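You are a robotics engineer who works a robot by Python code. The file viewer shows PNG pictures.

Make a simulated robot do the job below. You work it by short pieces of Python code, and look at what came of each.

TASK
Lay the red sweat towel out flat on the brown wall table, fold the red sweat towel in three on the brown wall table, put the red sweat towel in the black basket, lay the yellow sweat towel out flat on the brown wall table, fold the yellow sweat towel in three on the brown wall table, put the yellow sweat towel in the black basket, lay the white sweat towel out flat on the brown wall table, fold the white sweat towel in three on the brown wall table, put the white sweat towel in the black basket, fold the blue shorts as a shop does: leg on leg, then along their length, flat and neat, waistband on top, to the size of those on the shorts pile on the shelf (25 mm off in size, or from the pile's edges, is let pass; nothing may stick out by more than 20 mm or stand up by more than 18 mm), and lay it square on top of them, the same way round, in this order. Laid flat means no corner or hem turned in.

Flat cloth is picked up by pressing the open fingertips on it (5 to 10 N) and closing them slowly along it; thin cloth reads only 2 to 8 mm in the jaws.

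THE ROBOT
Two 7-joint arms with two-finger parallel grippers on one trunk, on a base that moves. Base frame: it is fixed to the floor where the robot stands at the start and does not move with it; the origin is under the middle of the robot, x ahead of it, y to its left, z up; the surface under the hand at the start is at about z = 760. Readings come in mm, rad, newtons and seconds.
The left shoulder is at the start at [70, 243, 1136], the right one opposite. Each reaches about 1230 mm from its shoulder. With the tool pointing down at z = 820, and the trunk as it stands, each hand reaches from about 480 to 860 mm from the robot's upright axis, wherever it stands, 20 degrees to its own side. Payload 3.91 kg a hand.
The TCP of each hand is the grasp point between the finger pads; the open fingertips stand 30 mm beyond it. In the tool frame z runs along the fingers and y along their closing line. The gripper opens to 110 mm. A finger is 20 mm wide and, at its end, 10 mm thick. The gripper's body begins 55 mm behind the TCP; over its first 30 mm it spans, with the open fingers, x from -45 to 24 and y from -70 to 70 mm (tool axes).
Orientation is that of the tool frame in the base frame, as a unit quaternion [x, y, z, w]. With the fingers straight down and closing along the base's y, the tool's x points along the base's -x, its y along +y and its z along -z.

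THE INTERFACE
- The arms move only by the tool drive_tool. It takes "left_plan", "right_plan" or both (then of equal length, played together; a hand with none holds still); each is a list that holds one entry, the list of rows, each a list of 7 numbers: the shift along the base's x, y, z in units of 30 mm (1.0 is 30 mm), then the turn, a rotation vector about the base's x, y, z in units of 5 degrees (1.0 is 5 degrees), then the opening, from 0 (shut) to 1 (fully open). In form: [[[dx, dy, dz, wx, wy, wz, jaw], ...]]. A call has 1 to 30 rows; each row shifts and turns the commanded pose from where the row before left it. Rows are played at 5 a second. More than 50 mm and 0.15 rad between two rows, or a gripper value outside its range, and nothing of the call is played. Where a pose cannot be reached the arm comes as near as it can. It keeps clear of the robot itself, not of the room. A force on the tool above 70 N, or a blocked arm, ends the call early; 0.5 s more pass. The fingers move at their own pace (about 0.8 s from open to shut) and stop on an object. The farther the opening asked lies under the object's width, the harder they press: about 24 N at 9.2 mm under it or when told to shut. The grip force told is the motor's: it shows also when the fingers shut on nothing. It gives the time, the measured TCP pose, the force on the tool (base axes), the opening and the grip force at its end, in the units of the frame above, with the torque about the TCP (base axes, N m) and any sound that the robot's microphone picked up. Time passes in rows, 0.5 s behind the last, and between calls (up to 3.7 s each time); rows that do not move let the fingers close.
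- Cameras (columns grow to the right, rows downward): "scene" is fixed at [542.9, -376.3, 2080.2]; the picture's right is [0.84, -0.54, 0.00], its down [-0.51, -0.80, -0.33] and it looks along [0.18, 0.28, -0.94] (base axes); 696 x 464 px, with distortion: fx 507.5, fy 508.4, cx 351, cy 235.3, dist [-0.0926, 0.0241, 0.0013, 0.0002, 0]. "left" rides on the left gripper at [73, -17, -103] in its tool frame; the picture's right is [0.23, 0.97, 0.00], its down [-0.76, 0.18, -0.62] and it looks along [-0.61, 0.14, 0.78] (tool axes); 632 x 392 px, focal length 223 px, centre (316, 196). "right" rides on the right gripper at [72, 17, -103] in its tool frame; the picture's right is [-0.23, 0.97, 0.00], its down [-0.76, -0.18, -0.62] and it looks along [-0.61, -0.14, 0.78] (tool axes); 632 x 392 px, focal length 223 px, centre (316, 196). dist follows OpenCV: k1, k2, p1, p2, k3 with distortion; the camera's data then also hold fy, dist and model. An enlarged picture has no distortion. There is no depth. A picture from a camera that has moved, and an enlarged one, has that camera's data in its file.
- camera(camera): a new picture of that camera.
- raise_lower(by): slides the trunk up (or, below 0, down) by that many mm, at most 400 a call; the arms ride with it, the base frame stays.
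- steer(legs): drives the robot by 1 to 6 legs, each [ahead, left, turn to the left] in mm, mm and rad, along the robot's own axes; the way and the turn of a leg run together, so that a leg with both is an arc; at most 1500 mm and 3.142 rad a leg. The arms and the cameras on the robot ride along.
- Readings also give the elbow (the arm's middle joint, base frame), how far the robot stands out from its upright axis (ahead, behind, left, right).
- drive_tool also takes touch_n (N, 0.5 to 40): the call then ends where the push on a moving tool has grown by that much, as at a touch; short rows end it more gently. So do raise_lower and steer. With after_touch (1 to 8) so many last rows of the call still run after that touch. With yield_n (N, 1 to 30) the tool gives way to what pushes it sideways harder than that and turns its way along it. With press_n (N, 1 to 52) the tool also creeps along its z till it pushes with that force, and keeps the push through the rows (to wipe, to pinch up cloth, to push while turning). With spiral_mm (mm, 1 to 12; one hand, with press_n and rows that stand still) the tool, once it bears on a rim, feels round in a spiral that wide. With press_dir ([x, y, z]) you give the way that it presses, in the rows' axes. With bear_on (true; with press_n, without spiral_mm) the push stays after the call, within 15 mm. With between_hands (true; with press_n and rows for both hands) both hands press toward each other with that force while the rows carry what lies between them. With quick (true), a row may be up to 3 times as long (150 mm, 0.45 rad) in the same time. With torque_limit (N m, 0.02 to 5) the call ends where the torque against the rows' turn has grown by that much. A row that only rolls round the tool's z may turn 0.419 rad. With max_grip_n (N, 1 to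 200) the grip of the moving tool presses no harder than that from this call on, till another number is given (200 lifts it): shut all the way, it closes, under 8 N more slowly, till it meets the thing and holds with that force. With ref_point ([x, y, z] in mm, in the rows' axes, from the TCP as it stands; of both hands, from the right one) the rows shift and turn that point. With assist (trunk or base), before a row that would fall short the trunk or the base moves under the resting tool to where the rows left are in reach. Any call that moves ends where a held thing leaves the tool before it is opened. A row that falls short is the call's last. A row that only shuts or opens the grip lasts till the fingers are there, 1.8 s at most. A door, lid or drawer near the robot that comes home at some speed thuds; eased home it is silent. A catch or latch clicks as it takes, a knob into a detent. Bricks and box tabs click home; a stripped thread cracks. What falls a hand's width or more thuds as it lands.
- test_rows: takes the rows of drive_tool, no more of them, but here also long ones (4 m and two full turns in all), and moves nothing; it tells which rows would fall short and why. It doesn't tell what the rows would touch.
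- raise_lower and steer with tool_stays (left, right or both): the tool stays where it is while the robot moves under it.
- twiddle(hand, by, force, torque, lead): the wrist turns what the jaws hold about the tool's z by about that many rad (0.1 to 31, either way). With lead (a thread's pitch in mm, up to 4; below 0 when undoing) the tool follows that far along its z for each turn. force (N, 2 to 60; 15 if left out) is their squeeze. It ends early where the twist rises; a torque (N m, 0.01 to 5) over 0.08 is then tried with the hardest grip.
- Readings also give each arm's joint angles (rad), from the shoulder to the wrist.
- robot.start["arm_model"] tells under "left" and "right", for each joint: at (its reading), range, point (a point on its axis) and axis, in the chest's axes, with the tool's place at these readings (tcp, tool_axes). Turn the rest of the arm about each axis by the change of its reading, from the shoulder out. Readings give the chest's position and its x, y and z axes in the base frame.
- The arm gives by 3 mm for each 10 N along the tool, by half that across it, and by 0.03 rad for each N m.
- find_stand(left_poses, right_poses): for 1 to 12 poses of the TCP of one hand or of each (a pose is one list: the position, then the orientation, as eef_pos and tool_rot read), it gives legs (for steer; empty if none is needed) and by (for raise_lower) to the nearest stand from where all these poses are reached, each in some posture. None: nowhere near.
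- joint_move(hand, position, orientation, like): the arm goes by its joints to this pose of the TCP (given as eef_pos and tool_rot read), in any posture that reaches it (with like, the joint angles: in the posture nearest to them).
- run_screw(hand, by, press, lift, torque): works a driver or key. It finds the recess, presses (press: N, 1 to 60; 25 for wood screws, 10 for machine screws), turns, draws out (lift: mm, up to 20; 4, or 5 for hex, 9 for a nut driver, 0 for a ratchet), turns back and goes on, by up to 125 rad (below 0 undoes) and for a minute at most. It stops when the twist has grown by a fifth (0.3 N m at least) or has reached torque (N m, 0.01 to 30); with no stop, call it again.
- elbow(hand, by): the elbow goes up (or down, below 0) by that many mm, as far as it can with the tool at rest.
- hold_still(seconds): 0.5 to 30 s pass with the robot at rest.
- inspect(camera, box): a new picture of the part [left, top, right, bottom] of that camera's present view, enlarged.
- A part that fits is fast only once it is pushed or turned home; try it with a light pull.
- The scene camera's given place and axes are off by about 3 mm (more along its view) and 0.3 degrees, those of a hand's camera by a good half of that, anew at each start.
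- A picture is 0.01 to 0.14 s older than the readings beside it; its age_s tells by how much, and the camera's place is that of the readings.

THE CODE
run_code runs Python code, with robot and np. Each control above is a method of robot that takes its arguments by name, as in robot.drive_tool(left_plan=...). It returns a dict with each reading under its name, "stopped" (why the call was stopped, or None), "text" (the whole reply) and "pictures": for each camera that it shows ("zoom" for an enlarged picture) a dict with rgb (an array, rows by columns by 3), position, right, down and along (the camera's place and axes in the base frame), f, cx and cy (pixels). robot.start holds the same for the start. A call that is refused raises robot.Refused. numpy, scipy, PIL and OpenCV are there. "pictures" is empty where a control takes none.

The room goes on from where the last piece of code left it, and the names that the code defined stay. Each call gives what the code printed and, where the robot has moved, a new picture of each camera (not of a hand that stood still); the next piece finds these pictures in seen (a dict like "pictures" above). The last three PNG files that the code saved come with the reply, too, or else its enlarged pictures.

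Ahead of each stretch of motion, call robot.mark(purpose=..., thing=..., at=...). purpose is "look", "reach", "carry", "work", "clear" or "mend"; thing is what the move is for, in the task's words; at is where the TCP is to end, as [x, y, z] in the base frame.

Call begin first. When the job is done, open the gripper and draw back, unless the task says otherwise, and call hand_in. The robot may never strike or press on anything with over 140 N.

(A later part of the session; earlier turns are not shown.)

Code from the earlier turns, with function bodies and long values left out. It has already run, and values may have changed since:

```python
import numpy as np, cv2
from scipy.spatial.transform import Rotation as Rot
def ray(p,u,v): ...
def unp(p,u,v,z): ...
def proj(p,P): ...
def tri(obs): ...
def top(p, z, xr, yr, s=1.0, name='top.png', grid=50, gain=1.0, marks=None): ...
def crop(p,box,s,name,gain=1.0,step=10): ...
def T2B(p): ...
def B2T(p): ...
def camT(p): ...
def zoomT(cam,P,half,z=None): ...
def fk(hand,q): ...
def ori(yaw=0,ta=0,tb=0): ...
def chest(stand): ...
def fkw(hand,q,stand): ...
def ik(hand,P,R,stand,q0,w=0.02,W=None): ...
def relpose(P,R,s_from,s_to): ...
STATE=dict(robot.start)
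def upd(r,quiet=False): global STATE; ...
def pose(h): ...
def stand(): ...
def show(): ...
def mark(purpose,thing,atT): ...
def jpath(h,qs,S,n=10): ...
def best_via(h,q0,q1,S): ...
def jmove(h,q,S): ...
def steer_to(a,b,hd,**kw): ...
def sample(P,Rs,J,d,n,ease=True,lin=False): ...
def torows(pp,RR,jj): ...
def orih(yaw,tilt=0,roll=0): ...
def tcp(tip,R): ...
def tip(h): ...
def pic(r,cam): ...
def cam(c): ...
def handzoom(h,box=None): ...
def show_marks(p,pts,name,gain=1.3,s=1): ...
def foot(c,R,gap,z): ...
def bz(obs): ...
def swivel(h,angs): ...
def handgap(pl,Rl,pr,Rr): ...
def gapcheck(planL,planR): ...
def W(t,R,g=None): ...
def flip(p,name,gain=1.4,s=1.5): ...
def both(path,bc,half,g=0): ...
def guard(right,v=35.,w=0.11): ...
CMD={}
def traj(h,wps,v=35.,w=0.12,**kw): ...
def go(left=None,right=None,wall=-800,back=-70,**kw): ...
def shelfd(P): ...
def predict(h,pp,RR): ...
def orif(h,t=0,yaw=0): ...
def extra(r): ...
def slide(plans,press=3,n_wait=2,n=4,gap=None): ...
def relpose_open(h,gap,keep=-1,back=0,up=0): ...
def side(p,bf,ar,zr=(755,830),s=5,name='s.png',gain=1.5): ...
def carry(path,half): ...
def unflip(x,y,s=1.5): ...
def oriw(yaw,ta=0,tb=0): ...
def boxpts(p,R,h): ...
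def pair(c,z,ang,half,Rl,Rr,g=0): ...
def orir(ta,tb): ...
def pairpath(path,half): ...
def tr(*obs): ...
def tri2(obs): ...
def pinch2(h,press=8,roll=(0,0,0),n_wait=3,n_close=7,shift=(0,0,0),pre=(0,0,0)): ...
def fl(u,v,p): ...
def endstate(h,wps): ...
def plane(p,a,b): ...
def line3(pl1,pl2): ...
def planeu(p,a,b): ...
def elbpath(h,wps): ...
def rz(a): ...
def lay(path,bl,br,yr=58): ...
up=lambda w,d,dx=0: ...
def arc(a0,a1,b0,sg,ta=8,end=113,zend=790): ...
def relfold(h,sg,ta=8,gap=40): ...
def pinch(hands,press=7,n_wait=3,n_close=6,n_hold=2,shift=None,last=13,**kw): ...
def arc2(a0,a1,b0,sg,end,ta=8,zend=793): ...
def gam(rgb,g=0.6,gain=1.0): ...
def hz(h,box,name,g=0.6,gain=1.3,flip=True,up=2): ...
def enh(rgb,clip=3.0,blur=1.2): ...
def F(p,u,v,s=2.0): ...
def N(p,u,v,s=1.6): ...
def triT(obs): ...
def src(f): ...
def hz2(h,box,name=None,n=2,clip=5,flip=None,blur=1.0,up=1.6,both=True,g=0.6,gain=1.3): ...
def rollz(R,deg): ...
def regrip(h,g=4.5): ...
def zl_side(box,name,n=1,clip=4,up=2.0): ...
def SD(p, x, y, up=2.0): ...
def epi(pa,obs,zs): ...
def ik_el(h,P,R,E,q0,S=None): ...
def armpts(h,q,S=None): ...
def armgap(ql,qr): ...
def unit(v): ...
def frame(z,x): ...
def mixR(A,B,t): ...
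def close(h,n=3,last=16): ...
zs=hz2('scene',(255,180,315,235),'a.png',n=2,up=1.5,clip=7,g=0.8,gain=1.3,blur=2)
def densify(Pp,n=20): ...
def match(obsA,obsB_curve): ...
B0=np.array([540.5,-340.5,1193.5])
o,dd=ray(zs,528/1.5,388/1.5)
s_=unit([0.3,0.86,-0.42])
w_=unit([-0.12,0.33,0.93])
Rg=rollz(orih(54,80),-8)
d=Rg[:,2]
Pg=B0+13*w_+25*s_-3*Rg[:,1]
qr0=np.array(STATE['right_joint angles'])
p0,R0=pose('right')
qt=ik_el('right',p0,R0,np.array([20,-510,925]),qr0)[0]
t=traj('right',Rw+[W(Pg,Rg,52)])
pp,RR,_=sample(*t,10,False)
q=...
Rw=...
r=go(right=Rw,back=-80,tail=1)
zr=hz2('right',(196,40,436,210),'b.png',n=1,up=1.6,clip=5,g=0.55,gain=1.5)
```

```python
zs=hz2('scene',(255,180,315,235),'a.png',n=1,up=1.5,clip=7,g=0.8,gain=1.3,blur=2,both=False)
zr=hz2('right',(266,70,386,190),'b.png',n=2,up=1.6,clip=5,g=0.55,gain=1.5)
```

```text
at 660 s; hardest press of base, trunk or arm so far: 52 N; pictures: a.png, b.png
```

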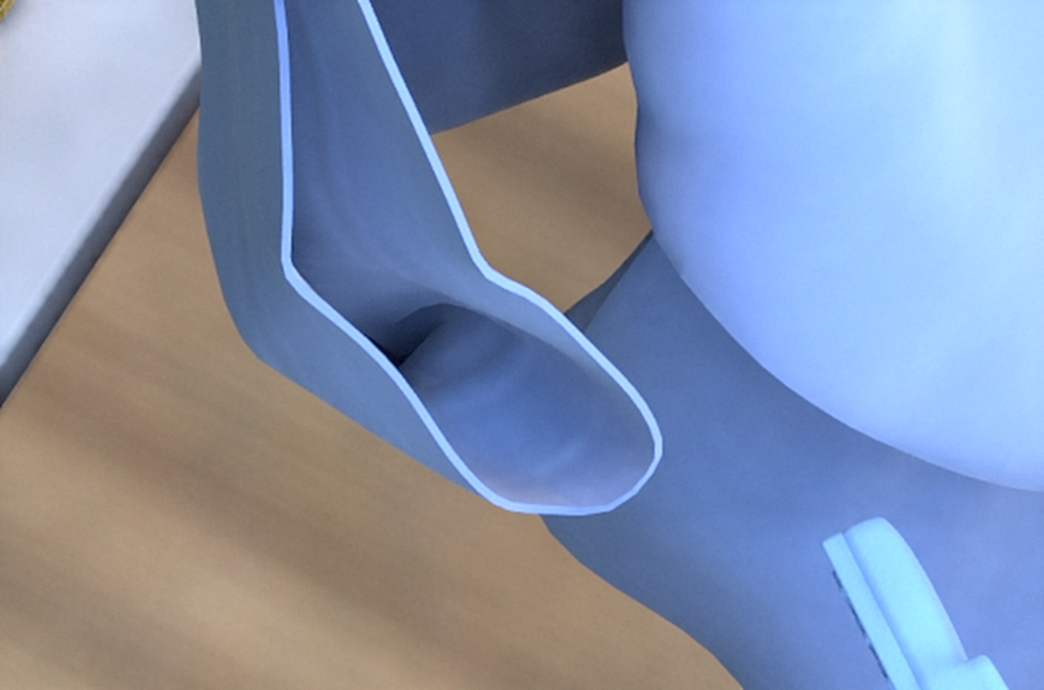

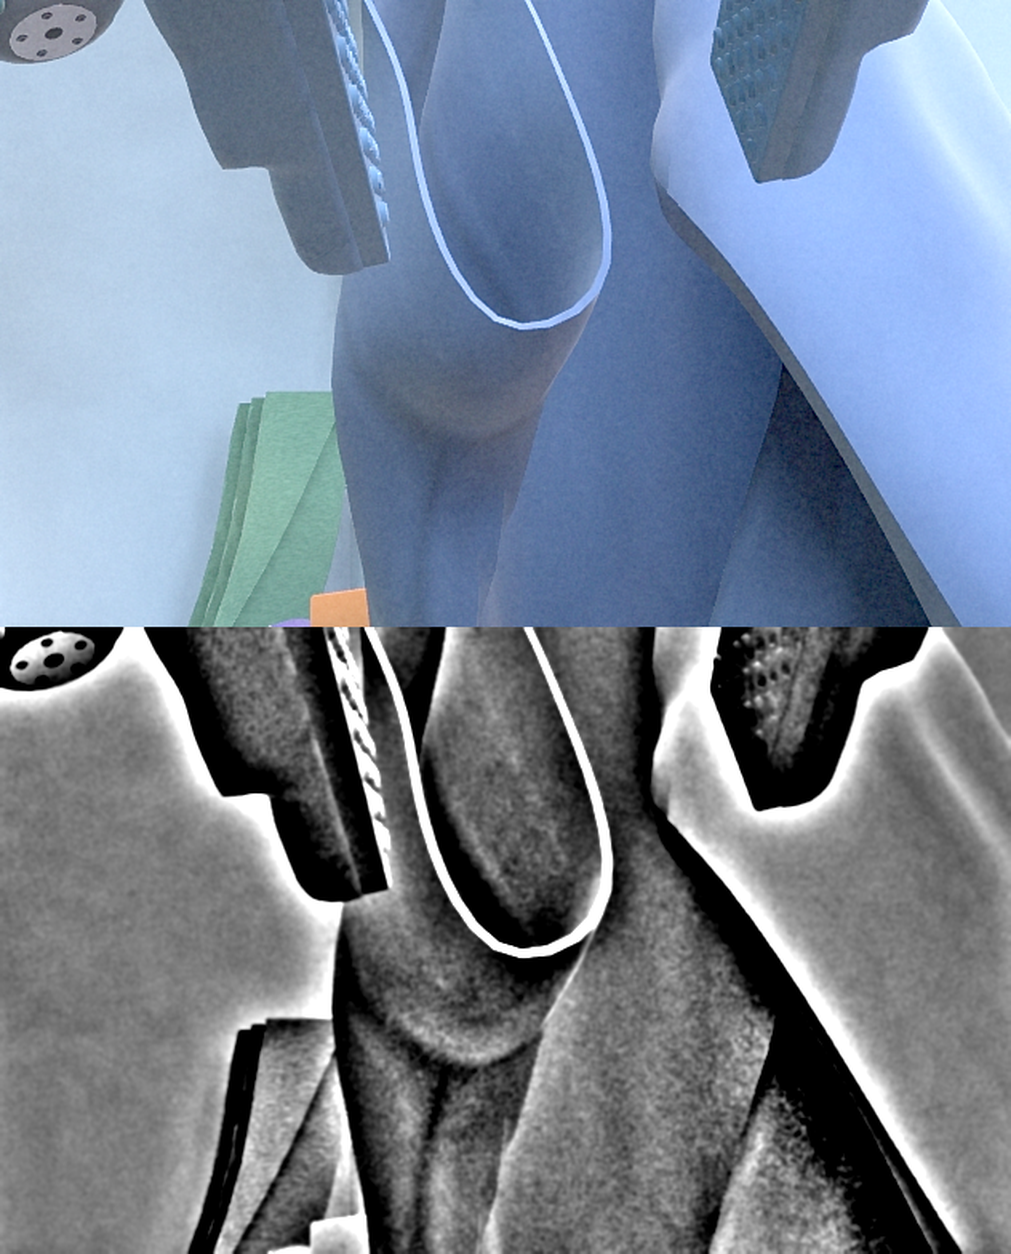

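```python
Pg2=Pg+np.array([-2,3.8,-0.5])+Rg[:,1]*2+d*1
mark('reach','blue shorts',tcp(Pg2,Rg))
r=go(right=[W(Pg2,Rg,45)],v=20,quiet=True,back=-80)
zr=hz2('right',(216,50,416,220),'b.png',n=1,both=False,up=1.6,g=0.55,gain=1.5)
close('right')
zr2=hz2('right',(216,50,416,220),'a.png',n=1,both=True,up=1.6,g=0.55,gain=1.5)
show()
```

```text
["right joints allow a turn about the tool's z of: [2.094, -5.236]", 'hardest press of base, trunk or arm so far: 52 N', 'stops so far: 3']
right gap 3.1 grip 24.1 [-0.1  0.   0.5]
t 665.2 stopped None stand [ -41.9 -231.6   -7.5 1466.5]
  l tcp [ 615.5 -274.2 1534.3] z [-0.14 -0.17 -0.97] y [-0.72 -0.65  0.22] gap 3.4 g 23.3 F [ 1.1  0.4 -1.9] elb [ 549.  219. 1538.] q [ 1.7   0.61 -1.2   1.92  1.98 -1.78 -2.44]
  r tcp [ 528.3 -336.3 1199.4] z [ 0.58  0.8  -0.18] y [-0.82  0.56 -0.13] gap 3.1 g 24.1 F [-0.1  0.   0.5] elb [  31. -675.  960.] q [ 0.05  0.37 -0.34  2.37  1.02 -0.92 -0.58]
at 666 s; hardest press of base, trunk or arm so far: 52 N; pictures: scene, right, b.png, a.png
```

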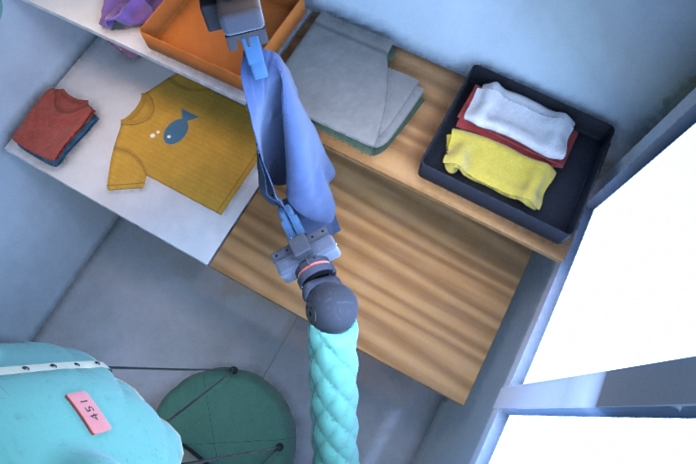

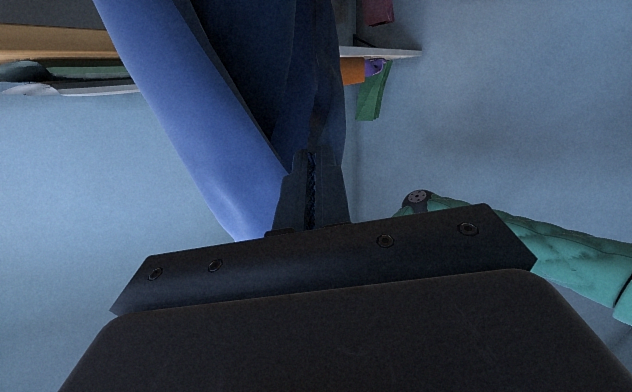

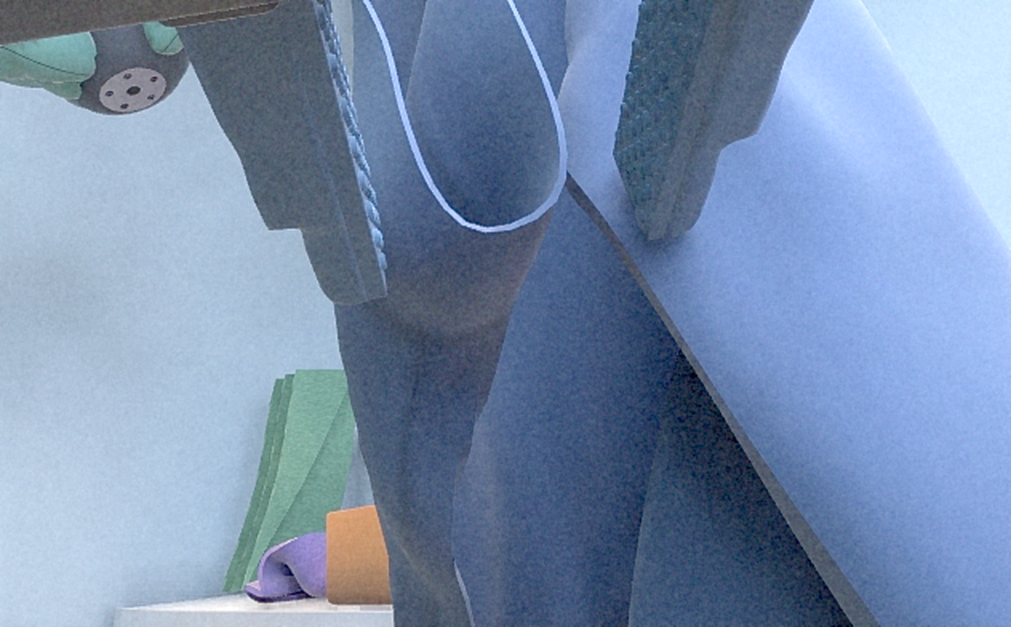

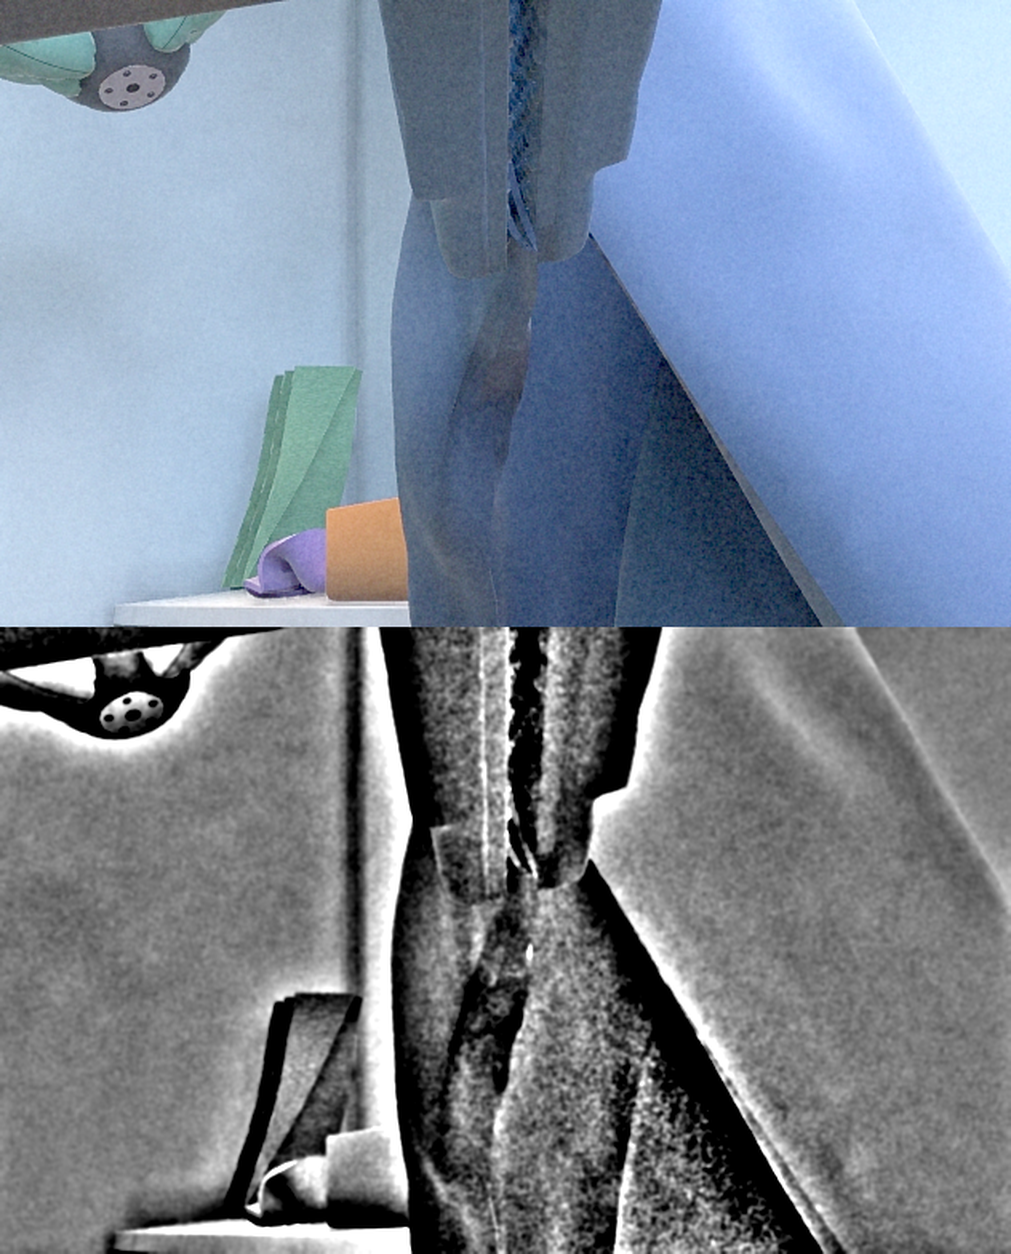

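```python
L=[W((602,-245,1462),ori(-182,-10,-22),0),W((572,-200,1392),ori(-130,2,-38),0),W((540,-175,1315),orih(-78,58),0)]
Rw=[W((538,-370,1215),ori(54,48,40),0),W((533,-445,1260),ori(54,46,26),0),W((535,-492,1315),ori(55,46,14),0)]
print(Rot.from_matrix(pose('right')[1]@Rw[0][1].T).magnitude(), pose('right')[1].round(2), Rw[0][1].round(2))
qr0=np.array(STATE['right_joint angles']); p0,R0=pose('right')
def simr(wps,q,n=10,h='right'):
    t=traj(h,wps); pp,RR,_=sample(*t,n,False)
    for i in range(1,n+1):
        q,e,er=ik(h,pp[i],RR[i].as_matrix(),stand(),q,w=0.01); p,R,pts_=fkw(h,q,stand())
        w=pts_[5]; s=np.linspace(0,1,25)[:,None]
        print(q.round(2),round(e,1),'elb',pts_[3].round(),'wr',w.round(),'shelf',round(min(shelfd(pts_[3]+s*(w-pts_[3])).min()-52,shelfd(boxpts(p,R,h)).min())))
    return q
qt=ik_el('right',p0,R0,np.array([20,-510,925]),qr0)[0]
q=simr(Rw,qt)
go(left=L,right=Rw,dry=True,w=0.12)
```

```text
0.38569485538116405 [[ 0.01 -0.82  0.58]
 [-0.22  0.56  0.8 ]
 [-0.98 -0.13 -0.18]] [[-0.19 -0.71  0.68]
 [-0.48  0.67  0.57]
 [-0.86 -0.22 -0.46]]
[-0.03  0.07 -0.13  2.36  0.93 -1.26 -0.76] 0.0 elb [  16. -513.  925.] wr [ 406. -494. 1238.] shelf 217
[-0.01  0.08 -0.13  2.4   0.84 -1.32 -0.7 ] 0.0 elb [  24. -520.  926.] wr [ 397. -496. 1259.] shelf 228
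[ 0.01  0.09 -0.13  2.43  0.76 -1.39 -0.64] 0.0 elb [  36. -530.  928.] wr [ 389. -500. 1280.] shelf 240
[ 0.04  0.11 -0.12  2.46  0.69 -1.47 -0.58] 0.0 elb [  51. -542.  930.] wr [ 383. -504. 1303.] shelf 253
[ 0.08  0.14 -0.11  2.49  0.66 -1.54 -0.55] 0.0 elb [  69. -561.  935.] wr [ 379. -513. 1325.] shelf 266
[ 0.13  0.17 -0.09  2.5   0.65 -1.63 -0.54] 1.3 elb [  92. -579.  941.] wr [ 377. -527. 1349.] shelf 280
[ 0.19  0.13 -0.03  2.5   0.63 -1.77 -0.59] 7.4 elb [ 125. -565.  946.] wr [ 382. -541. 1375.] shelf 290
[ 0.25  0.04  0.03  2.5   0.55 -1.92 -0.7 ] 11.9 elb [ 166. -523.  952.] wr [ 386. -550. 1401.] shelf 304
[ 0.32  0.07  0.03  2.5   0.52 -2.   -0.7 ] 15.3 elb [ 199. -545.  967.] wr [ 389. -555. 1430.] shelf 323
[ 0.4   0.24 -0.04  2.5   0.59 -2.   -0.55] 16.5 elb [ 219. -639.  997.] wr [ 390. -557. 1460.] shelf 345
right arm reaches b -781 elbow a [ 33.  44.  61.  82. 113. 158. 219.]
left q min [ 1.3   0.59 -1.39  1.84  1.64 -1.77 -2.44] max [ 1.69  1.29 -1.22  2.42  2.   -0.57 -0.21] err [0. 0.] elbow end [ 307.  481. 1425.] arm-shelf gap 350 lowest body z 1295
right q min [ 0.04 -0.05 -0.32  2.33  0.48 -2.   -0.79] max [ 0.4   0.48  0.08  2.5   1.03 -0.91 -0.27] err [16.  2.] elbow end [ 219. -639.  997.] arm-shelf gap 299 lowest body z 1117
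rows 25
right hand would fall short: row 17, 19, 22 (row 17: joint 4 at its end (1 is at the shoulder); short by 9.0 mm and 0.035 rad; the last pose is in reach with the trunk moved by -100.0 mm; with assist the robot looks for a place from which the rows are in reach)
at 669 s; hardest press of base, trunk or arm so far: 52 N; pictures: scene
```

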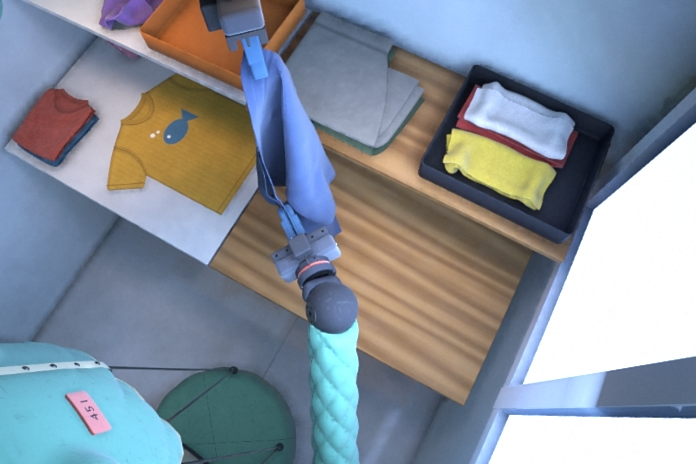

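```python
def lean(z,xh):
    return frame(unit(z),xh)
def Rr_(ta,tb,yaw=62):
    z=unit([np.tan(np.radians(ta)),np.tan(np.radians(tb)),-1]); ax=np.cross([0,0,-1],z); ang=np.arcsin(np.linalg.norm(ax))
    return (Rot.from_rotvec(unit(ax)*ang).as_matrix() if ang>1e-6 else np.eye(3))@ori(yaw)
for a,z in ((470,1230),(500,1230),(530,1260)):
  for b in (-480,-540):
    for ta,tb in ((20,45),(35,45),(35,60),(50,60),(50,45),(20,60)):
        wp=W((a,b,z),Rr_(ta,tb)); q,e1_,e2_,pts_=ik_el('right',wp[0],wp[1],np.array([150,-640,950]),qr0)
        print((a,b,z),(ta,tb),q.round(2),e1_,e2_,pts_[3].round(),pts_[5].round(), 'OK' if e1_<1 and q[3]<2.48 and q[5]>-1.8 and pts_[3][1]>-700 else '')
```

```text
(470, -480, 1230) (20, 45) [ 0.2   0.29  0.13  2.39  1.29 -2.   -0.41] 0.1 0.0 [ 118. -655.  967.] [ 409. -642. 1374.] 
(470, -480, 1230) (35, 45) [ 0.13  0.22  0.17  2.48  1.12 -1.9  -0.57] 0.2 0.0 [  85. -618.  949.] [ 367. -631. 1362.] 
(470, -480, 1230) (35, 60) [ 0.1   0.2   0.24  2.38  1.38 -1.83 -0.54] 0.3 0.0 [  72. -609.  944.] [ 392. -669. 1324.] 
(470, -480, 1230) (50, 60) [ 0.02  0.19  0.25  2.45  1.25 -1.68 -0.69] 0.4 0.1 [  30. -594.  937.] [ 353. -653. 1315.] OK
(470, -480, 1230) (50, 45) [ 0.04  0.21  0.18  2.5   0.98 -1.67 -0.76] 21.1 2.3 [  38. -605.  940.] [ 347. -624. 1333.] 
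(470, -480, 1230) (20, 60) [ 0.16  0.22  0.21  2.31  1.49 -1.94 -0.42] 0.2 0.0 [ 100. -620.  952.] [ 425. -677. 1329.] 
(470, -540, 1230) (20, 45) [ 0.19  0.36  0.23  2.34  1.38 -2.   -0.47] 0.2 0.0 [ 102. -693.  978.] [ 409. -702. 1374.] 
(470, -540, 1230) (35, 45) [ 0.15  0.2   0.32  2.42  1.19 -1.99 -0.67] 0.2 0.0 [  95. -611.  949.] [ 367. -691. 1362.] 
(470, -540, 1230) (35, 60) [ 0.13  0.18  0.37  2.32  1.45 -1.95 -0.6 ] 0.2 0.0 [  88. -605.  946.] [ 392. -729. 1324.] 
(470, -540, 1230) (50, 60) [ 0.06  0.15  0.4   2.4   1.32 -1.8  -0.76] 0.4 0.0 [  52. -583.  936.] [ 353. -713. 1314.] 
(470, -540, 1230) (50, 45) [ 0.04  0.16  0.34  2.5   1.04 -1.78 -0.84] 2.2 0.3 [  43. -586.  936.] [ 326. -672. 1340.] 
(470, -540, 1230) (20, 60) [ 0.17  0.25  0.32  2.25  1.56 -2.   -0.46] 0.1 0.0 [ 102. -641.  959.] [ 425. -737. 1329.] 
(500, -480, 1230) (20, 45) [ 0.25  0.27  0.1   2.34  1.26 -2.   -0.43] 0.0 0.0 [ 141. -650.  971.] [ 439. -642. 1374.] 
(500, -480, 1230) (35, 45) [ 0.17  0.23  0.14  2.42  1.1  -1.87 -0.58] 0.1 0.0 [ 106. -625.  955.] [ 397. -631. 1362.] 
(500, -480, 1230) (35, 60) [ 0.14  0.22  0.2   2.32  1.37 -1.81 -0.55] 0.2 0.0 [  93. -618.  950.] [ 422. -669. 1324.] 
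(500, -480, 1230) (50, 60) [ 0.06  0.21  0.21  2.4   1.23 -1.65 -0.69] 0.3 0.0 [  53. -606.  941.] [ 383. -653. 1314.] OK
(500, -480, 1230) (50, 45) [ 0.06  0.22  0.13  2.5   0.92 -1.65 -0.72] 1.0 0.1 [  50. -613.  943.] [ 354. -611. 1341.] 
(500, -480, 1230) (20, 60) [ 0.2   0.23  0.18  2.25  1.47 -1.91 -0.43] 0.1 0.0 [ 121. -628.  959.] [ 455. -677. 1329.] 
(500, -540, 1230) (20, 45) [ 0.24  0.35  0.19  2.28  1.35 -2.   -0.49] 0.1 0.0 [ 127. -689.  982.] [ 439. -702. 1374.] 
(500, -540, 1230) (35, 45) [ 0.19  0.21  0.28  2.37  1.16 -1.96 -0.67] 0.1 0.0 [ 113. -621.  955.] [ 397. -691. 1362.] 
(500, -540, 1230) (35, 60) [ 0.17  0.2   0.33  2.26  1.42 -1.92 -0.6 ] 0.1 0.0 [ 106. -616.  952.] [ 422. -729. 1324.] 
(500, -540, 1230) (50, 60) [ 0.1   0.18  0.35  2.34  1.3  -1.76 -0.76] 0.3 0.0 [  70. -597.  942.] [ 383. -713. 1314.] OK
(500, -540, 1230) (50, 45) [ 0.08  0.19  0.29  2.46  1.02 -1.74 -0.83] 0.3 0.0 [  61. -599.  941.] [ 353. -670. 1341.] OK
(500, -540, 1230) (20, 60) [ 0.22  0.24  0.29  2.2   1.53 -2.   -0.48] 0.1 0.0 [ 127. -639.  964.] [ 455. -737. 1329.] 
(530, -480, 1260) (20, 45) [ 0.34  0.29  0.07  2.29  1.28 -2.   -0.38] 0.2 0.0 [ 186. -664.  991.] [ 469. -642. 1404.] 
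(530, -480, 1260) (35, 45) [ 0.27  0.25  0.11  2.38  1.11 -1.89 -0.53] 0.0 0.0 [ 155. -637.  971.] [ 427. -631. 1392.] 
(530, -480, 1260) (35, 60) [ 0.24  0.24  0.16  2.28  1.37 -1.81 -0.49] 0.0 0.0 [ 139. -633.  965.] [ 452. -669. 1354.] 
(530, -480, 1260) (50, 60) [ 0.16  0.23  0.17  2.36  1.23 -1.66 -0.62] 0.2 0.0 [ 102. -622.  953.] [ 413. -653. 1344.] OK
(530, -480, 1260) (50, 45) [ 0.17  0.24  0.1   2.47  0.92 -1.69 -0.66] 0.2 0.0 [ 105. -626.  955.] [ 383. -610. 1371.] OK
(530, -480, 1260) (20, 60) [ 0.29  0.25  0.15  2.21  1.48 -1.91 -0.38] 0.1 0.0 [ 165. -640.  975.] [ 485. -677. 1359.] 
(530, -540, 1260) (20, 45) [ 0.33  0.37  0.15  2.24  1.37 -2.   -0.44] 0.2 0.1 [ 170. -703. 1002.] [ 469. -702. 1404.] 
(530, -540, 1260) (35, 45) [ 0.28  0.24  0.24  2.33  1.17 -1.97 -0.61] 0.0 0.0 [ 157. -639.  973.] [ 427. -691. 1392.] 
(530, -540, 1260) (35, 60) [ 0.26  0.23  0.29  2.22  1.43 -1.9  -0.55] 0.0 0.0 [ 147. -636.  968.] [ 452. -729. 1354.] 
(530, -540, 1260) (50, 60) [ 0.18  0.21  0.31  2.31  1.3  -1.76 -0.7 ] 0.1 0.0 [ 112. -620.  955.] [ 413. -713. 1344.] OK
(530, -540, 1260) (50, 45) [ 0.18  0.22  0.25  2.42  1.01 -1.76 -0.77] 0.1 0.0 [ 110. -621.  954.] [ 383. -670. 1371.] OK
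(530, -540, 1260) (20, 60) [ 0.31  0.25  0.26  2.15  1.53 -2.   -0.43] 0.1 0.0 [ 169. -649.  980.] [ 484. -737. 1359.]
at 669 s; hardest press of base, trunk or arm so far: 52 N; pictures: none, as the robot has not moved
```

```python
L=[W((602,-245,1455),ori(-182,-10,-22),0),W((572,-205,1375),ori(-128,2,-38),0),W((540,-185,1290),orih(-72,60),0)]
Rw=[W((540,-372,1210),orih(54,74),0),W((538,-450,1245),orih(54,68),0),W((540,-500,1290),orih(54,64),0)]
mark('work','blue shorts',Rw[-1][0])
r=robot.elbow(hand='right',by=-50); upd(r,True); print(B2T(STATE['right_elbow']).round()); CMD['right']=None
go(left=L,right=Rw,dry=True,w=0.12)
```

```text
[  11. -505.  925.]
right arm reaches b -736 elbow a [ 22.  37.  52.  70.  91. 116.]
left q min [ 1.2   0.59 -1.38  1.84  1.31 -1.77 -2.44] max [ 1.69  1.27 -1.22  2.45  2.   -0.51  0.09] err [0. 0.] elbow end [ 309.  478. 1406.] arm-shelf gap 338 lowest body z 1264
right q min [-0.04  0.06 -0.12  2.32  1.03 -1.61 -0.82] max [ 0.21  0.33  0.16  2.37  1.27 -1.22 -0.42] err [0. 0.] elbow end [ 117. -680.  976.] arm-shelf gap 296 lowest body z 1115
rows 25
every row is in reach
at 672 s; hardest press of base, trunk or arm so far: 52 N; pictures: scene
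```

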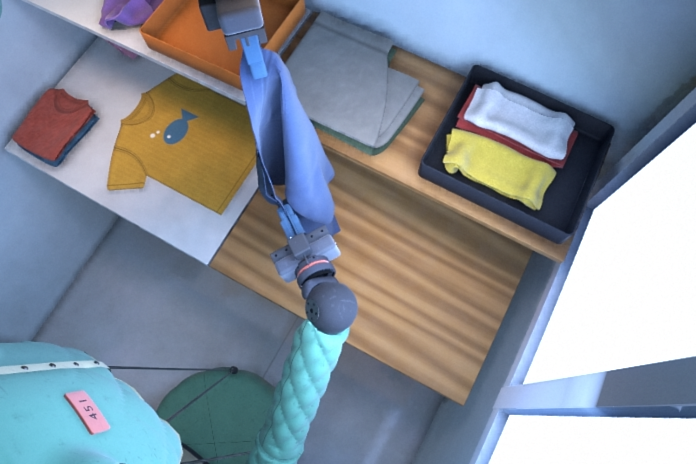

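```python
r=go(left=L,right=Rw,w=0.12,tail=2)
zs=hz2('scene',(170,90,420,330),'a.png',n=1,up=1.6,clip=5,g=0.8,gain=1.15)
```

```text
t 678.3 stopped None stand [ -41.9 -231.6   -7.5 1466.9]
  l tcp [ 533.2 -159.4 1305.6] z [ 0.26 -0.83 -0.49] y [0.95 0.3  0.  ] gap 3.4 g 24.1 F [-0.2 -2.4  0.7] elb [ 310.  475. 1412.] q [ 1.25  1.27 -1.38  2.48  1.28 -0.52  0.14]
  r tcp [ 524.8 -522.  1302.7] z [ 0.53  0.73 -0.43] y [-0.81  0.58  0.  ] gap 3.1 g 23.9 F [ 0.1  3.  -1.1] elb [ 126. -675.  977.] q [ 0.23  0.31  0.16  2.39  1.27 -1.63 -0.39]
["left joints allow a turn about the tool's z of: [3.142, -2.967]", "right joints allow a turn about the tool's z of: [3.491, -2.618]", 'hardest press of base, trunk or arm so far: 52 N', 'stops so far: 3']
at 679 s; hardest press of base, trunk or arm so far: 52 N; pictures: scene, right, left, a.png
```

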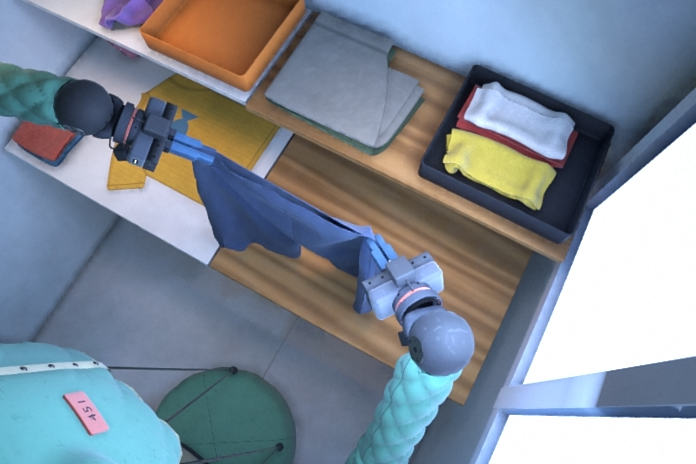

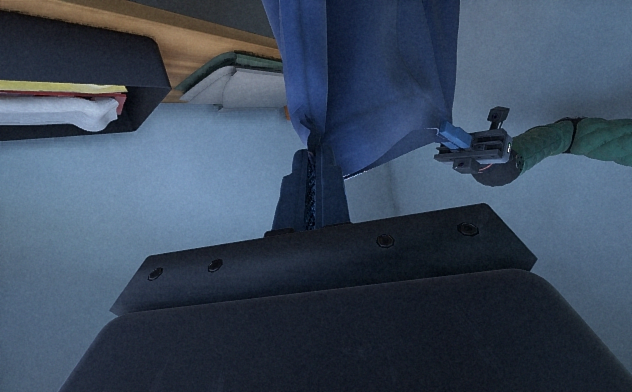

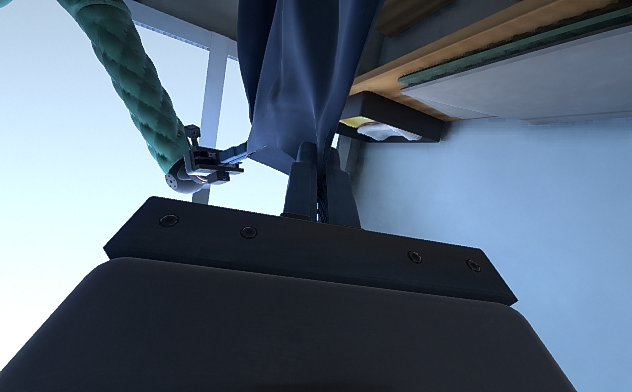

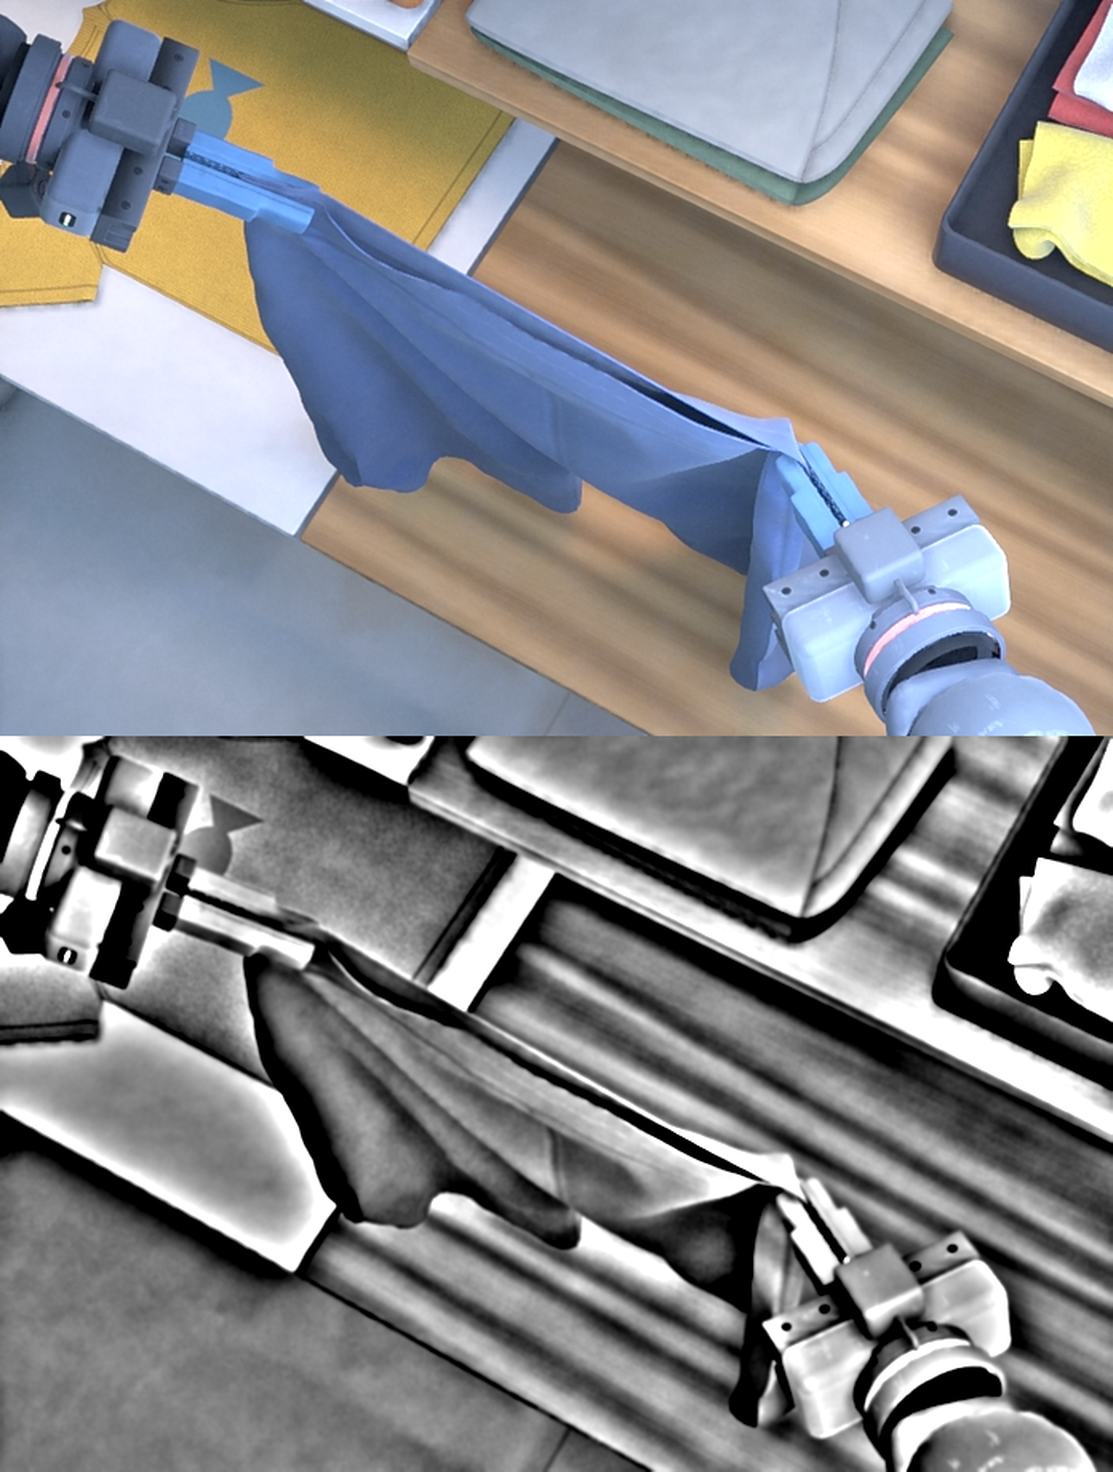

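```python
path=[(495,1268),(482,1228),(560,1120),(660,1005),(760,895),(850,812),(912,779)]
Lz=[((0.27,-0.82,-0.5),(0,0,-1)),((0.3,-0.8,-0.5),(0,0,-1)),((0.4,-0.75,-0.52),(-0.15,0,-1)),((0.5,-0.68,-0.53),(-0.35,0,-0.94)),((0.5,-0.64,-0.58),(-0.6,0,-0.8)),((0.42,-0.62,-0.66),(-0.9,0,-0.4)),((0.32,-0.62,-0.72),(-1,0,-0.1))]
Rz_=[orih(55,64),orih(56,64),Rr_(50,58,56),Rr_(47,50,56),Rr_(42,40,56),Rr_(28,30,56),Rr_(15,22,56)]
bl=[-212,-230,-232,-232,-232,-232,-232]
L=[W((a,b,z),frame(*o),0) for (a,z),b,o in zip(path,bl,Lz)]
Rw=[W((a,b-313,z),R,0) for (a,z),b,R in zip(path,bl,Rz_)]
qr0=np.array(STATE['right_joint angles']); p0,R0=pose('right')
qt=ik_el('right',p0,R0,np.array([100,-500,925]),qr0)[0]; print(qt.round(2))
q=simr(Rw,qr0,12); print(); q=simr(L,np.array(STATE['left_joint angles']),12,'left')
go(left=L,right=Rw,dry=True)
```

```text
[ 0.28  0.04  0.3   2.35  1.15 -1.91 -0.54]
[ 0.1   0.33  0.27  2.4   1.35 -1.64 -0.5 ] 0.0 elb [  58. -674.  964.] wr [ 374. -698. 1351.] shelf 295
[-0.01  0.31  0.3   2.36  1.36 -1.61 -0.65] 0.0 elb [   8. -659.  955.] wr [ 368. -715. 1298.] shelf 275
[-0.01  0.29  0.25  2.26  1.29 -1.55 -0.77] 0.0 elb [   6. -644.  949.] wr [ 401. -714. 1249.] shelf 225
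[ 0.01  0.26  0.2   2.14  1.22 -1.49 -0.87] 0.0 elb [  19. -632.  946.] wr [ 441. -711. 1203.] shelf 173
[ 0.03  0.25  0.15  2.04  1.15 -1.43 -0.94] 0.0 elb [  34. -627.  946.] wr [ 478. -704. 1164.] shelf 125
[ 0.07  0.24  0.1   1.93  1.07 -1.37 -1.01] 0.0 elb [  55. -621.  946.] wr [ 516. -696. 1125.] shelf 80
[ 0.12  0.23  0.06  1.8   1.   -1.31 -1.07] 0.0 elb [  80. -616.  948.] wr [ 555. -688. 1088.] shelf 46
[ 0.17  0.21  0.01  1.67  0.94 -1.25 -1.12] 0.0 elb [ 110. -611.  952.] wr [ 596. -679. 1052.] shelf 44
[ 0.25  0.2  -0.03  1.52  0.87 -1.21 -1.15] 0.0 elb [ 149. -608.  961.] wr [ 642. -671. 1020.] shelf 38
[ 0.35  0.19 -0.08  1.33  0.81 -1.21 -1.16] 0.0 elb [ 203. -607.  981.] wr [ 700. -663.  996.] shelf 19
[ 0.49  0.17 -0.14  1.1   0.74 -1.22 -1.16] 0.0 elb [ 270. -603. 1014.] wr [ 767. -654.  979.] shelf 39
[ 0.71  0.13 -0.22  0.74  0.65 -1.23 -1.16] 0.0 elb [ 364. -590. 1081.] wr [ 851. -637.  975.] shelf 37

[ 1.29  1.23 -1.56  2.5   1.04 -0.47  0.32] 12.0 elb [ 334.  464. 1409.] wr [ 446.  -21. 1363.] shelf 261
[ 1.18  1.16 -1.59  2.5   0.66 -0.5   0.63] 11.6 elb [ 352.  448. 1373.] wr [ 425.  -43. 1309.] shelf 244
[ 1.04  1.12 -1.53  2.44  0.5  -0.54  0.78] 0.0 elb [ 352.  438. 1335.] wr [ 435.  -51. 1266.] shelf 211
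[ 0.96  1.07 -1.49  2.33  0.44 -0.52  0.87] 0.0 elb [ 358.  423. 1304.] wr [ 468.  -58. 1219.] shelf 157
[ 0.87  1.02 -1.45  2.22  0.37 -0.5   0.96] 0.0 elb [ 360.  406. 1271.] wr [ 497.  -65. 1173.] shelf 106
[ 0.81  0.96 -1.4   2.1   0.33 -0.49  1.03] 0.0 elb [ 363.  387. 1238.] wr [ 528.  -73. 1129.] shelf 67
[ 0.78  0.9  -1.39  1.97  0.35 -0.45  1.07] 0.0 elb [ 372.  365. 1216.] wr [ 565.  -78. 1087.] shelf 55
[ 0.79  0.84 -1.4   1.83  0.41 -0.4   1.09] 0.0 elb [ 387.  341. 1201.] wr [ 605.  -83. 1046.] shelf 33
[ 0.82  0.78 -1.45  1.68  0.52 -0.34  1.09] 0.0 elb [ 409.  312. 1194.] wr [ 648.  -87. 1009.] shelf 38
[ 0.93  0.71 -1.58  1.51  0.75 -0.25  1.09] 0.0 elb [ 448.  276. 1207.] wr [698. -91. 976.] shelf 43
[ 0.99  0.62 -1.67  1.31  1.34 -0.21  0.73] 0.0 elb [ 480.  231. 1213.] wr [756. -94. 951.] shelf 37
[ 0.9   0.51 -1.43  1.05  1.73 -0.46  0.35] 0.0 elb [ 476.  177. 1167.] wr [827. -95. 937.] shelf 28
right arm reaches b -766 elbow a [ 80.  45.  13.   2.   6.  14.  21.  30.  42.  55.  69.  86. 104. 124.
 149. 180. 215. 254. 304. 364.]
left q min [ 0.85  0.3  -2.56  1.05  0.26 -0.52  0.16] max [ 1.38  1.27 -1.4   2.5   1.23  0.29  1.95] err [15.  2.] elbow end [ 583.   74. 1340.] arm-shelf gap -48 lowest body z 794
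right q min [-0.02  0.13 -0.22  0.74  0.65 -1.63 -1.16] max [ 0.71  0.33  0.31  2.4   1.37 -1.21 -0.43] err [0. 0.] elbow end [ 364. -590. 1081.] arm-shelf gap 35 lowest body z 843
rows 23
left hand would fall short: row 3 (row 3: joint 4 at its end (1 is at the shoulder); short by 32.0 mm and 0.017 rad; another posture of the arm reaches the last pose; with assist the robot looks for a place from which the rows are in reach)
at 684 s; hardest press of base, trunk or arm so far: 52 N; pictures: scene
```

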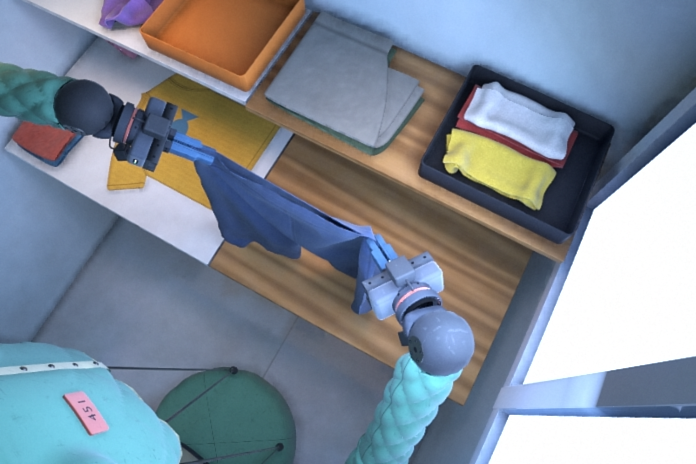

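```python
path=[(500,1268),(486,1228),(558,1120),(655,1003),(755,890),(848,808),(912,779)]
Lz=[((0.14,-0.8,-0.58),(0,0,-1)),((0.12,-0.78,-0.6),(0,0,-1)),((0.3,-0.73,-0.6),(-0.15,0,-1)),((0.46,-0.66,-0.59),(-0.35,0,-0.94)),((0.5,-0.62,-0.6),(-0.6,0,-0.8)),((0.42,-0.6,-0.68),(-0.9,0,-0.4)),((0.32,-0.6,-0.73),(-1,0,-0.1))]
Rz_=[orih(55,64),orih(56,64),Rr_(50,58,56),Rr_(48,50,56),Rr_(44,42,56),Rr_(30,32,56),Rr_(16,23,56)]
L=[W((a,b,z),frame(*o),0) for (a,z),b,o in zip(path,bl,Lz)]
Rw=[W((a,b-313,z),R,0) for (a,z),b,R in zip(path,bl,Rz_)]
print(swivel('left',[-60,-40,-20,0,20,40,60]))
p0,R0=pose('left')
qt=ik_el('left',p0,R0,np.array([270,350,1120]),np.array(STATE['left_joint angles']))[0]; print(qt.round(2))
q=simr(L,qt,20,'left')
```

```text
[(-60, array([ 253.,  225., 1013.])), (-40, array([ 268.,  355., 1114.])), (-20, array([ 288.,  443., 1254.])), (0, array([ 312.,  477., 1414.])), (20, array([ 336.,  454., 1576.])), (40, array([ 358.,  376., 1721.])), (60, array([ 375.,  253., 1830.]))]
[ 0.29  0.8  -0.25  2.45  1.31 -1.15 -0.16]
[ 0.34  0.8  -0.33  2.47  1.32 -1.22 -0.17] 0.0 elb [ 271.  354. 1115.] wr [ 467.  -15. 1390.] shelf 265
[ 0.34  0.78 -0.4   2.48  1.29 -1.25 -0.19] 0.0 elb [ 273.  344. 1107.] wr [ 460.  -36. 1373.] shelf 260
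[ 0.29  0.76 -0.43  2.47  1.21 -1.23 -0.19] 0.0 elb [ 256.  340. 1094.] wr [ 455.  -46. 1342.] shelf 244
[ 0.24  0.74 -0.44  2.44  1.12 -1.19 -0.14] 0.0 elb [ 235.  334. 1078.] wr [ 457.  -49. 1311.] shelf 221
[ 0.2   0.71 -0.44  2.39  1.04 -1.16 -0.09] 0.0 elb [ 221.  322. 1062.] wr [ 469.  -54. 1280.] shelf 192
[ 0.17  0.67 -0.44  2.34  0.96 -1.14 -0.05] 0.0 elb [ 209.  308. 1047.] wr [ 483.  -59. 1251.] shelf 163
[ 0.14  0.64 -0.44  2.28  0.9  -1.1  -0.02] 0.0 elb [ 198.  294. 1033.] wr [ 495.  -63. 1221.] shelf 133
[ 0.12  0.6  -0.44  2.22  0.85 -1.07  0.01] 0.0 elb [ 189.  278. 1021.] wr [ 508.  -67. 1191.] shelf 104
[ 0.11  0.56 -0.43  2.16  0.8  -1.03  0.03] 0.0 elb [ 182.  261. 1008.] wr [ 523.  -72. 1163.] shelf 81
[ 0.1   0.52 -0.42  2.09  0.76 -1.    0.06] 0.0 elb [177. 241. 996.] wr [ 538.  -77. 1135.] shelf 62
[ 0.11  0.48 -0.42  2.02  0.74 -0.97  0.07] 0.0 elb [178. 224. 988.] wr [ 557.  -81. 1108.] shelf 55
[ 0.12  0.45 -0.42  1.94  0.74 -0.93  0.07] 0.0 elb [183. 209. 983.] wr [ 577.  -84. 1080.] shelf 42
[ 0.14  0.42 -0.42  1.86  0.75 -0.9   0.07] 0.0 elb [190. 193. 978.] wr [ 598.  -86. 1054.] shelf 35
[ 0.16  0.39 -0.41  1.77  0.75 -0.87  0.07] 0.0 elb [199. 176. 974.] wr [ 620.  -89. 1028.] shelf 37
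[ 0.19  0.36 -0.41  1.68  0.77 -0.86  0.08] 0.0 elb [214. 158. 972.] wr [ 646.  -92. 1006.] shelf 43
[ 0.23  0.32 -0.4   1.58  0.79 -0.87  0.11] 0.0 elb [233. 138. 972.] wr [676. -94. 987.] shelf 56
[ 0.28  0.29 -0.39  1.47  0.82 -0.88  0.13] 0.0 elb [256. 118. 976.] wr [708. -96. 969.] shelf 43
[ 0.34  0.26 -0.38  1.35  0.85 -0.9   0.15] 0.0 elb [282.  97. 982.] wr [742. -98. 954.] shelf 55
[ 0.41  0.23 -0.37  1.22  0.89 -0.94  0.17] 0.0 elb [316.  76. 995.] wr [783. -99. 946.] shelf 66
[ 0.5   0.19 -0.35  1.06  0.92 -0.98  0.18] 0.0 elb [ 356.   53. 1016.] wr [827. -99. 940.] shelf 75
at 684 s; hardest press of base, trunk or arm so far: 52 N; pictures: none, as the robot has not moved
```

```python
mark('work','blue shorts',L[-1][0])
r=robot.elbow(hand='left',by=-290); upd(r,True); print(B2T(STATE['left_elbow']).round()); CMD['left']=None
go(left=L,right=Rw,dry=True,v=32)
```

```text
[ 268.  361. 1121.]
right arm reaches b -765 elbow a [ 81.  44.  15.   5.   7.  14.  20.  28.  38.  50.  65.  81.  99. 119.
 146. 179. 215. 255. 304. 361.]
left q min [ 0.11  0.2  -0.46  1.06  0.74 -1.23 -0.2 ] max [ 0.5   0.82 -0.3   2.48  1.33 -0.85  0.19] err [0. 0.] elbow end [ 357.   57. 1017.] arm-shelf gap 59 lowest body z 796
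right q min [-0.02  0.13 -0.21  0.75  0.67 -1.63 -1.2 ] max [ 0.7   0.33  0.3   2.39  1.38 -1.18 -0.44] err [0. 0.] elbow end [ 361. -590. 1078.] arm-shelf gap 38 lowest body z 834
rows 25
every row is in reach
at 688 s; hardest press of base, trunk or arm so far: 52 N; pictures: scene
```

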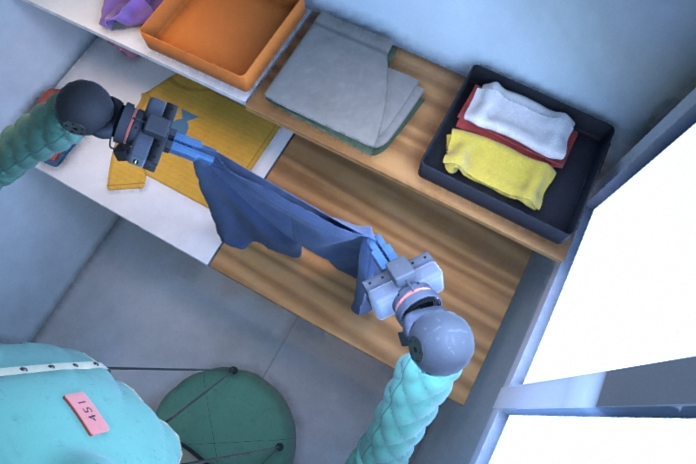

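```python
r=go(left=L,right=Rw,v=32,tail=1)
zs=hz2('scene',(190,110,500,390),'a.png',n=1,up=1.6,clip=5,g=0.8,gain=1.15)
```

```text
t 693.8 stopped None stand [ -42.  -231.5   -7.5 1466.4]
  l tcp [ 900.8 -214.5  801.6] z [ 0.32 -0.6  -0.73] y [ 0.06  0.78 -0.62] gap 3.4 g 23.2 F [-0.4 -1.6  1. ] elb [ 356.   66. 1018.] q [ 0.5   0.22 -0.39  1.1   0.94 -0.97  0.22]
  r tcp [ 902.9 -557.4  806. ] z [ 0.26  0.38 -0.89] y [-0.83  0.56 -0.  ] gap 3.1 g 23.7 F [-0.2  1.8  0. ] elb [ 344. -594. 1066.] q [ 0.66  0.13 -0.23  0.85  0.68 -1.24 -1.12]
["left joints allow a turn about the tool's z of: [3.316, -3.142]", "right joints allow a turn about the tool's z of: [4.538, -1.92]", 'hardest press of base, trunk or arm so far: 52 N', 'stops so far: 3']
at 695 s; hardest press of base, trunk or arm so far: 52 N; pictures: scene, right, left, a.png
```

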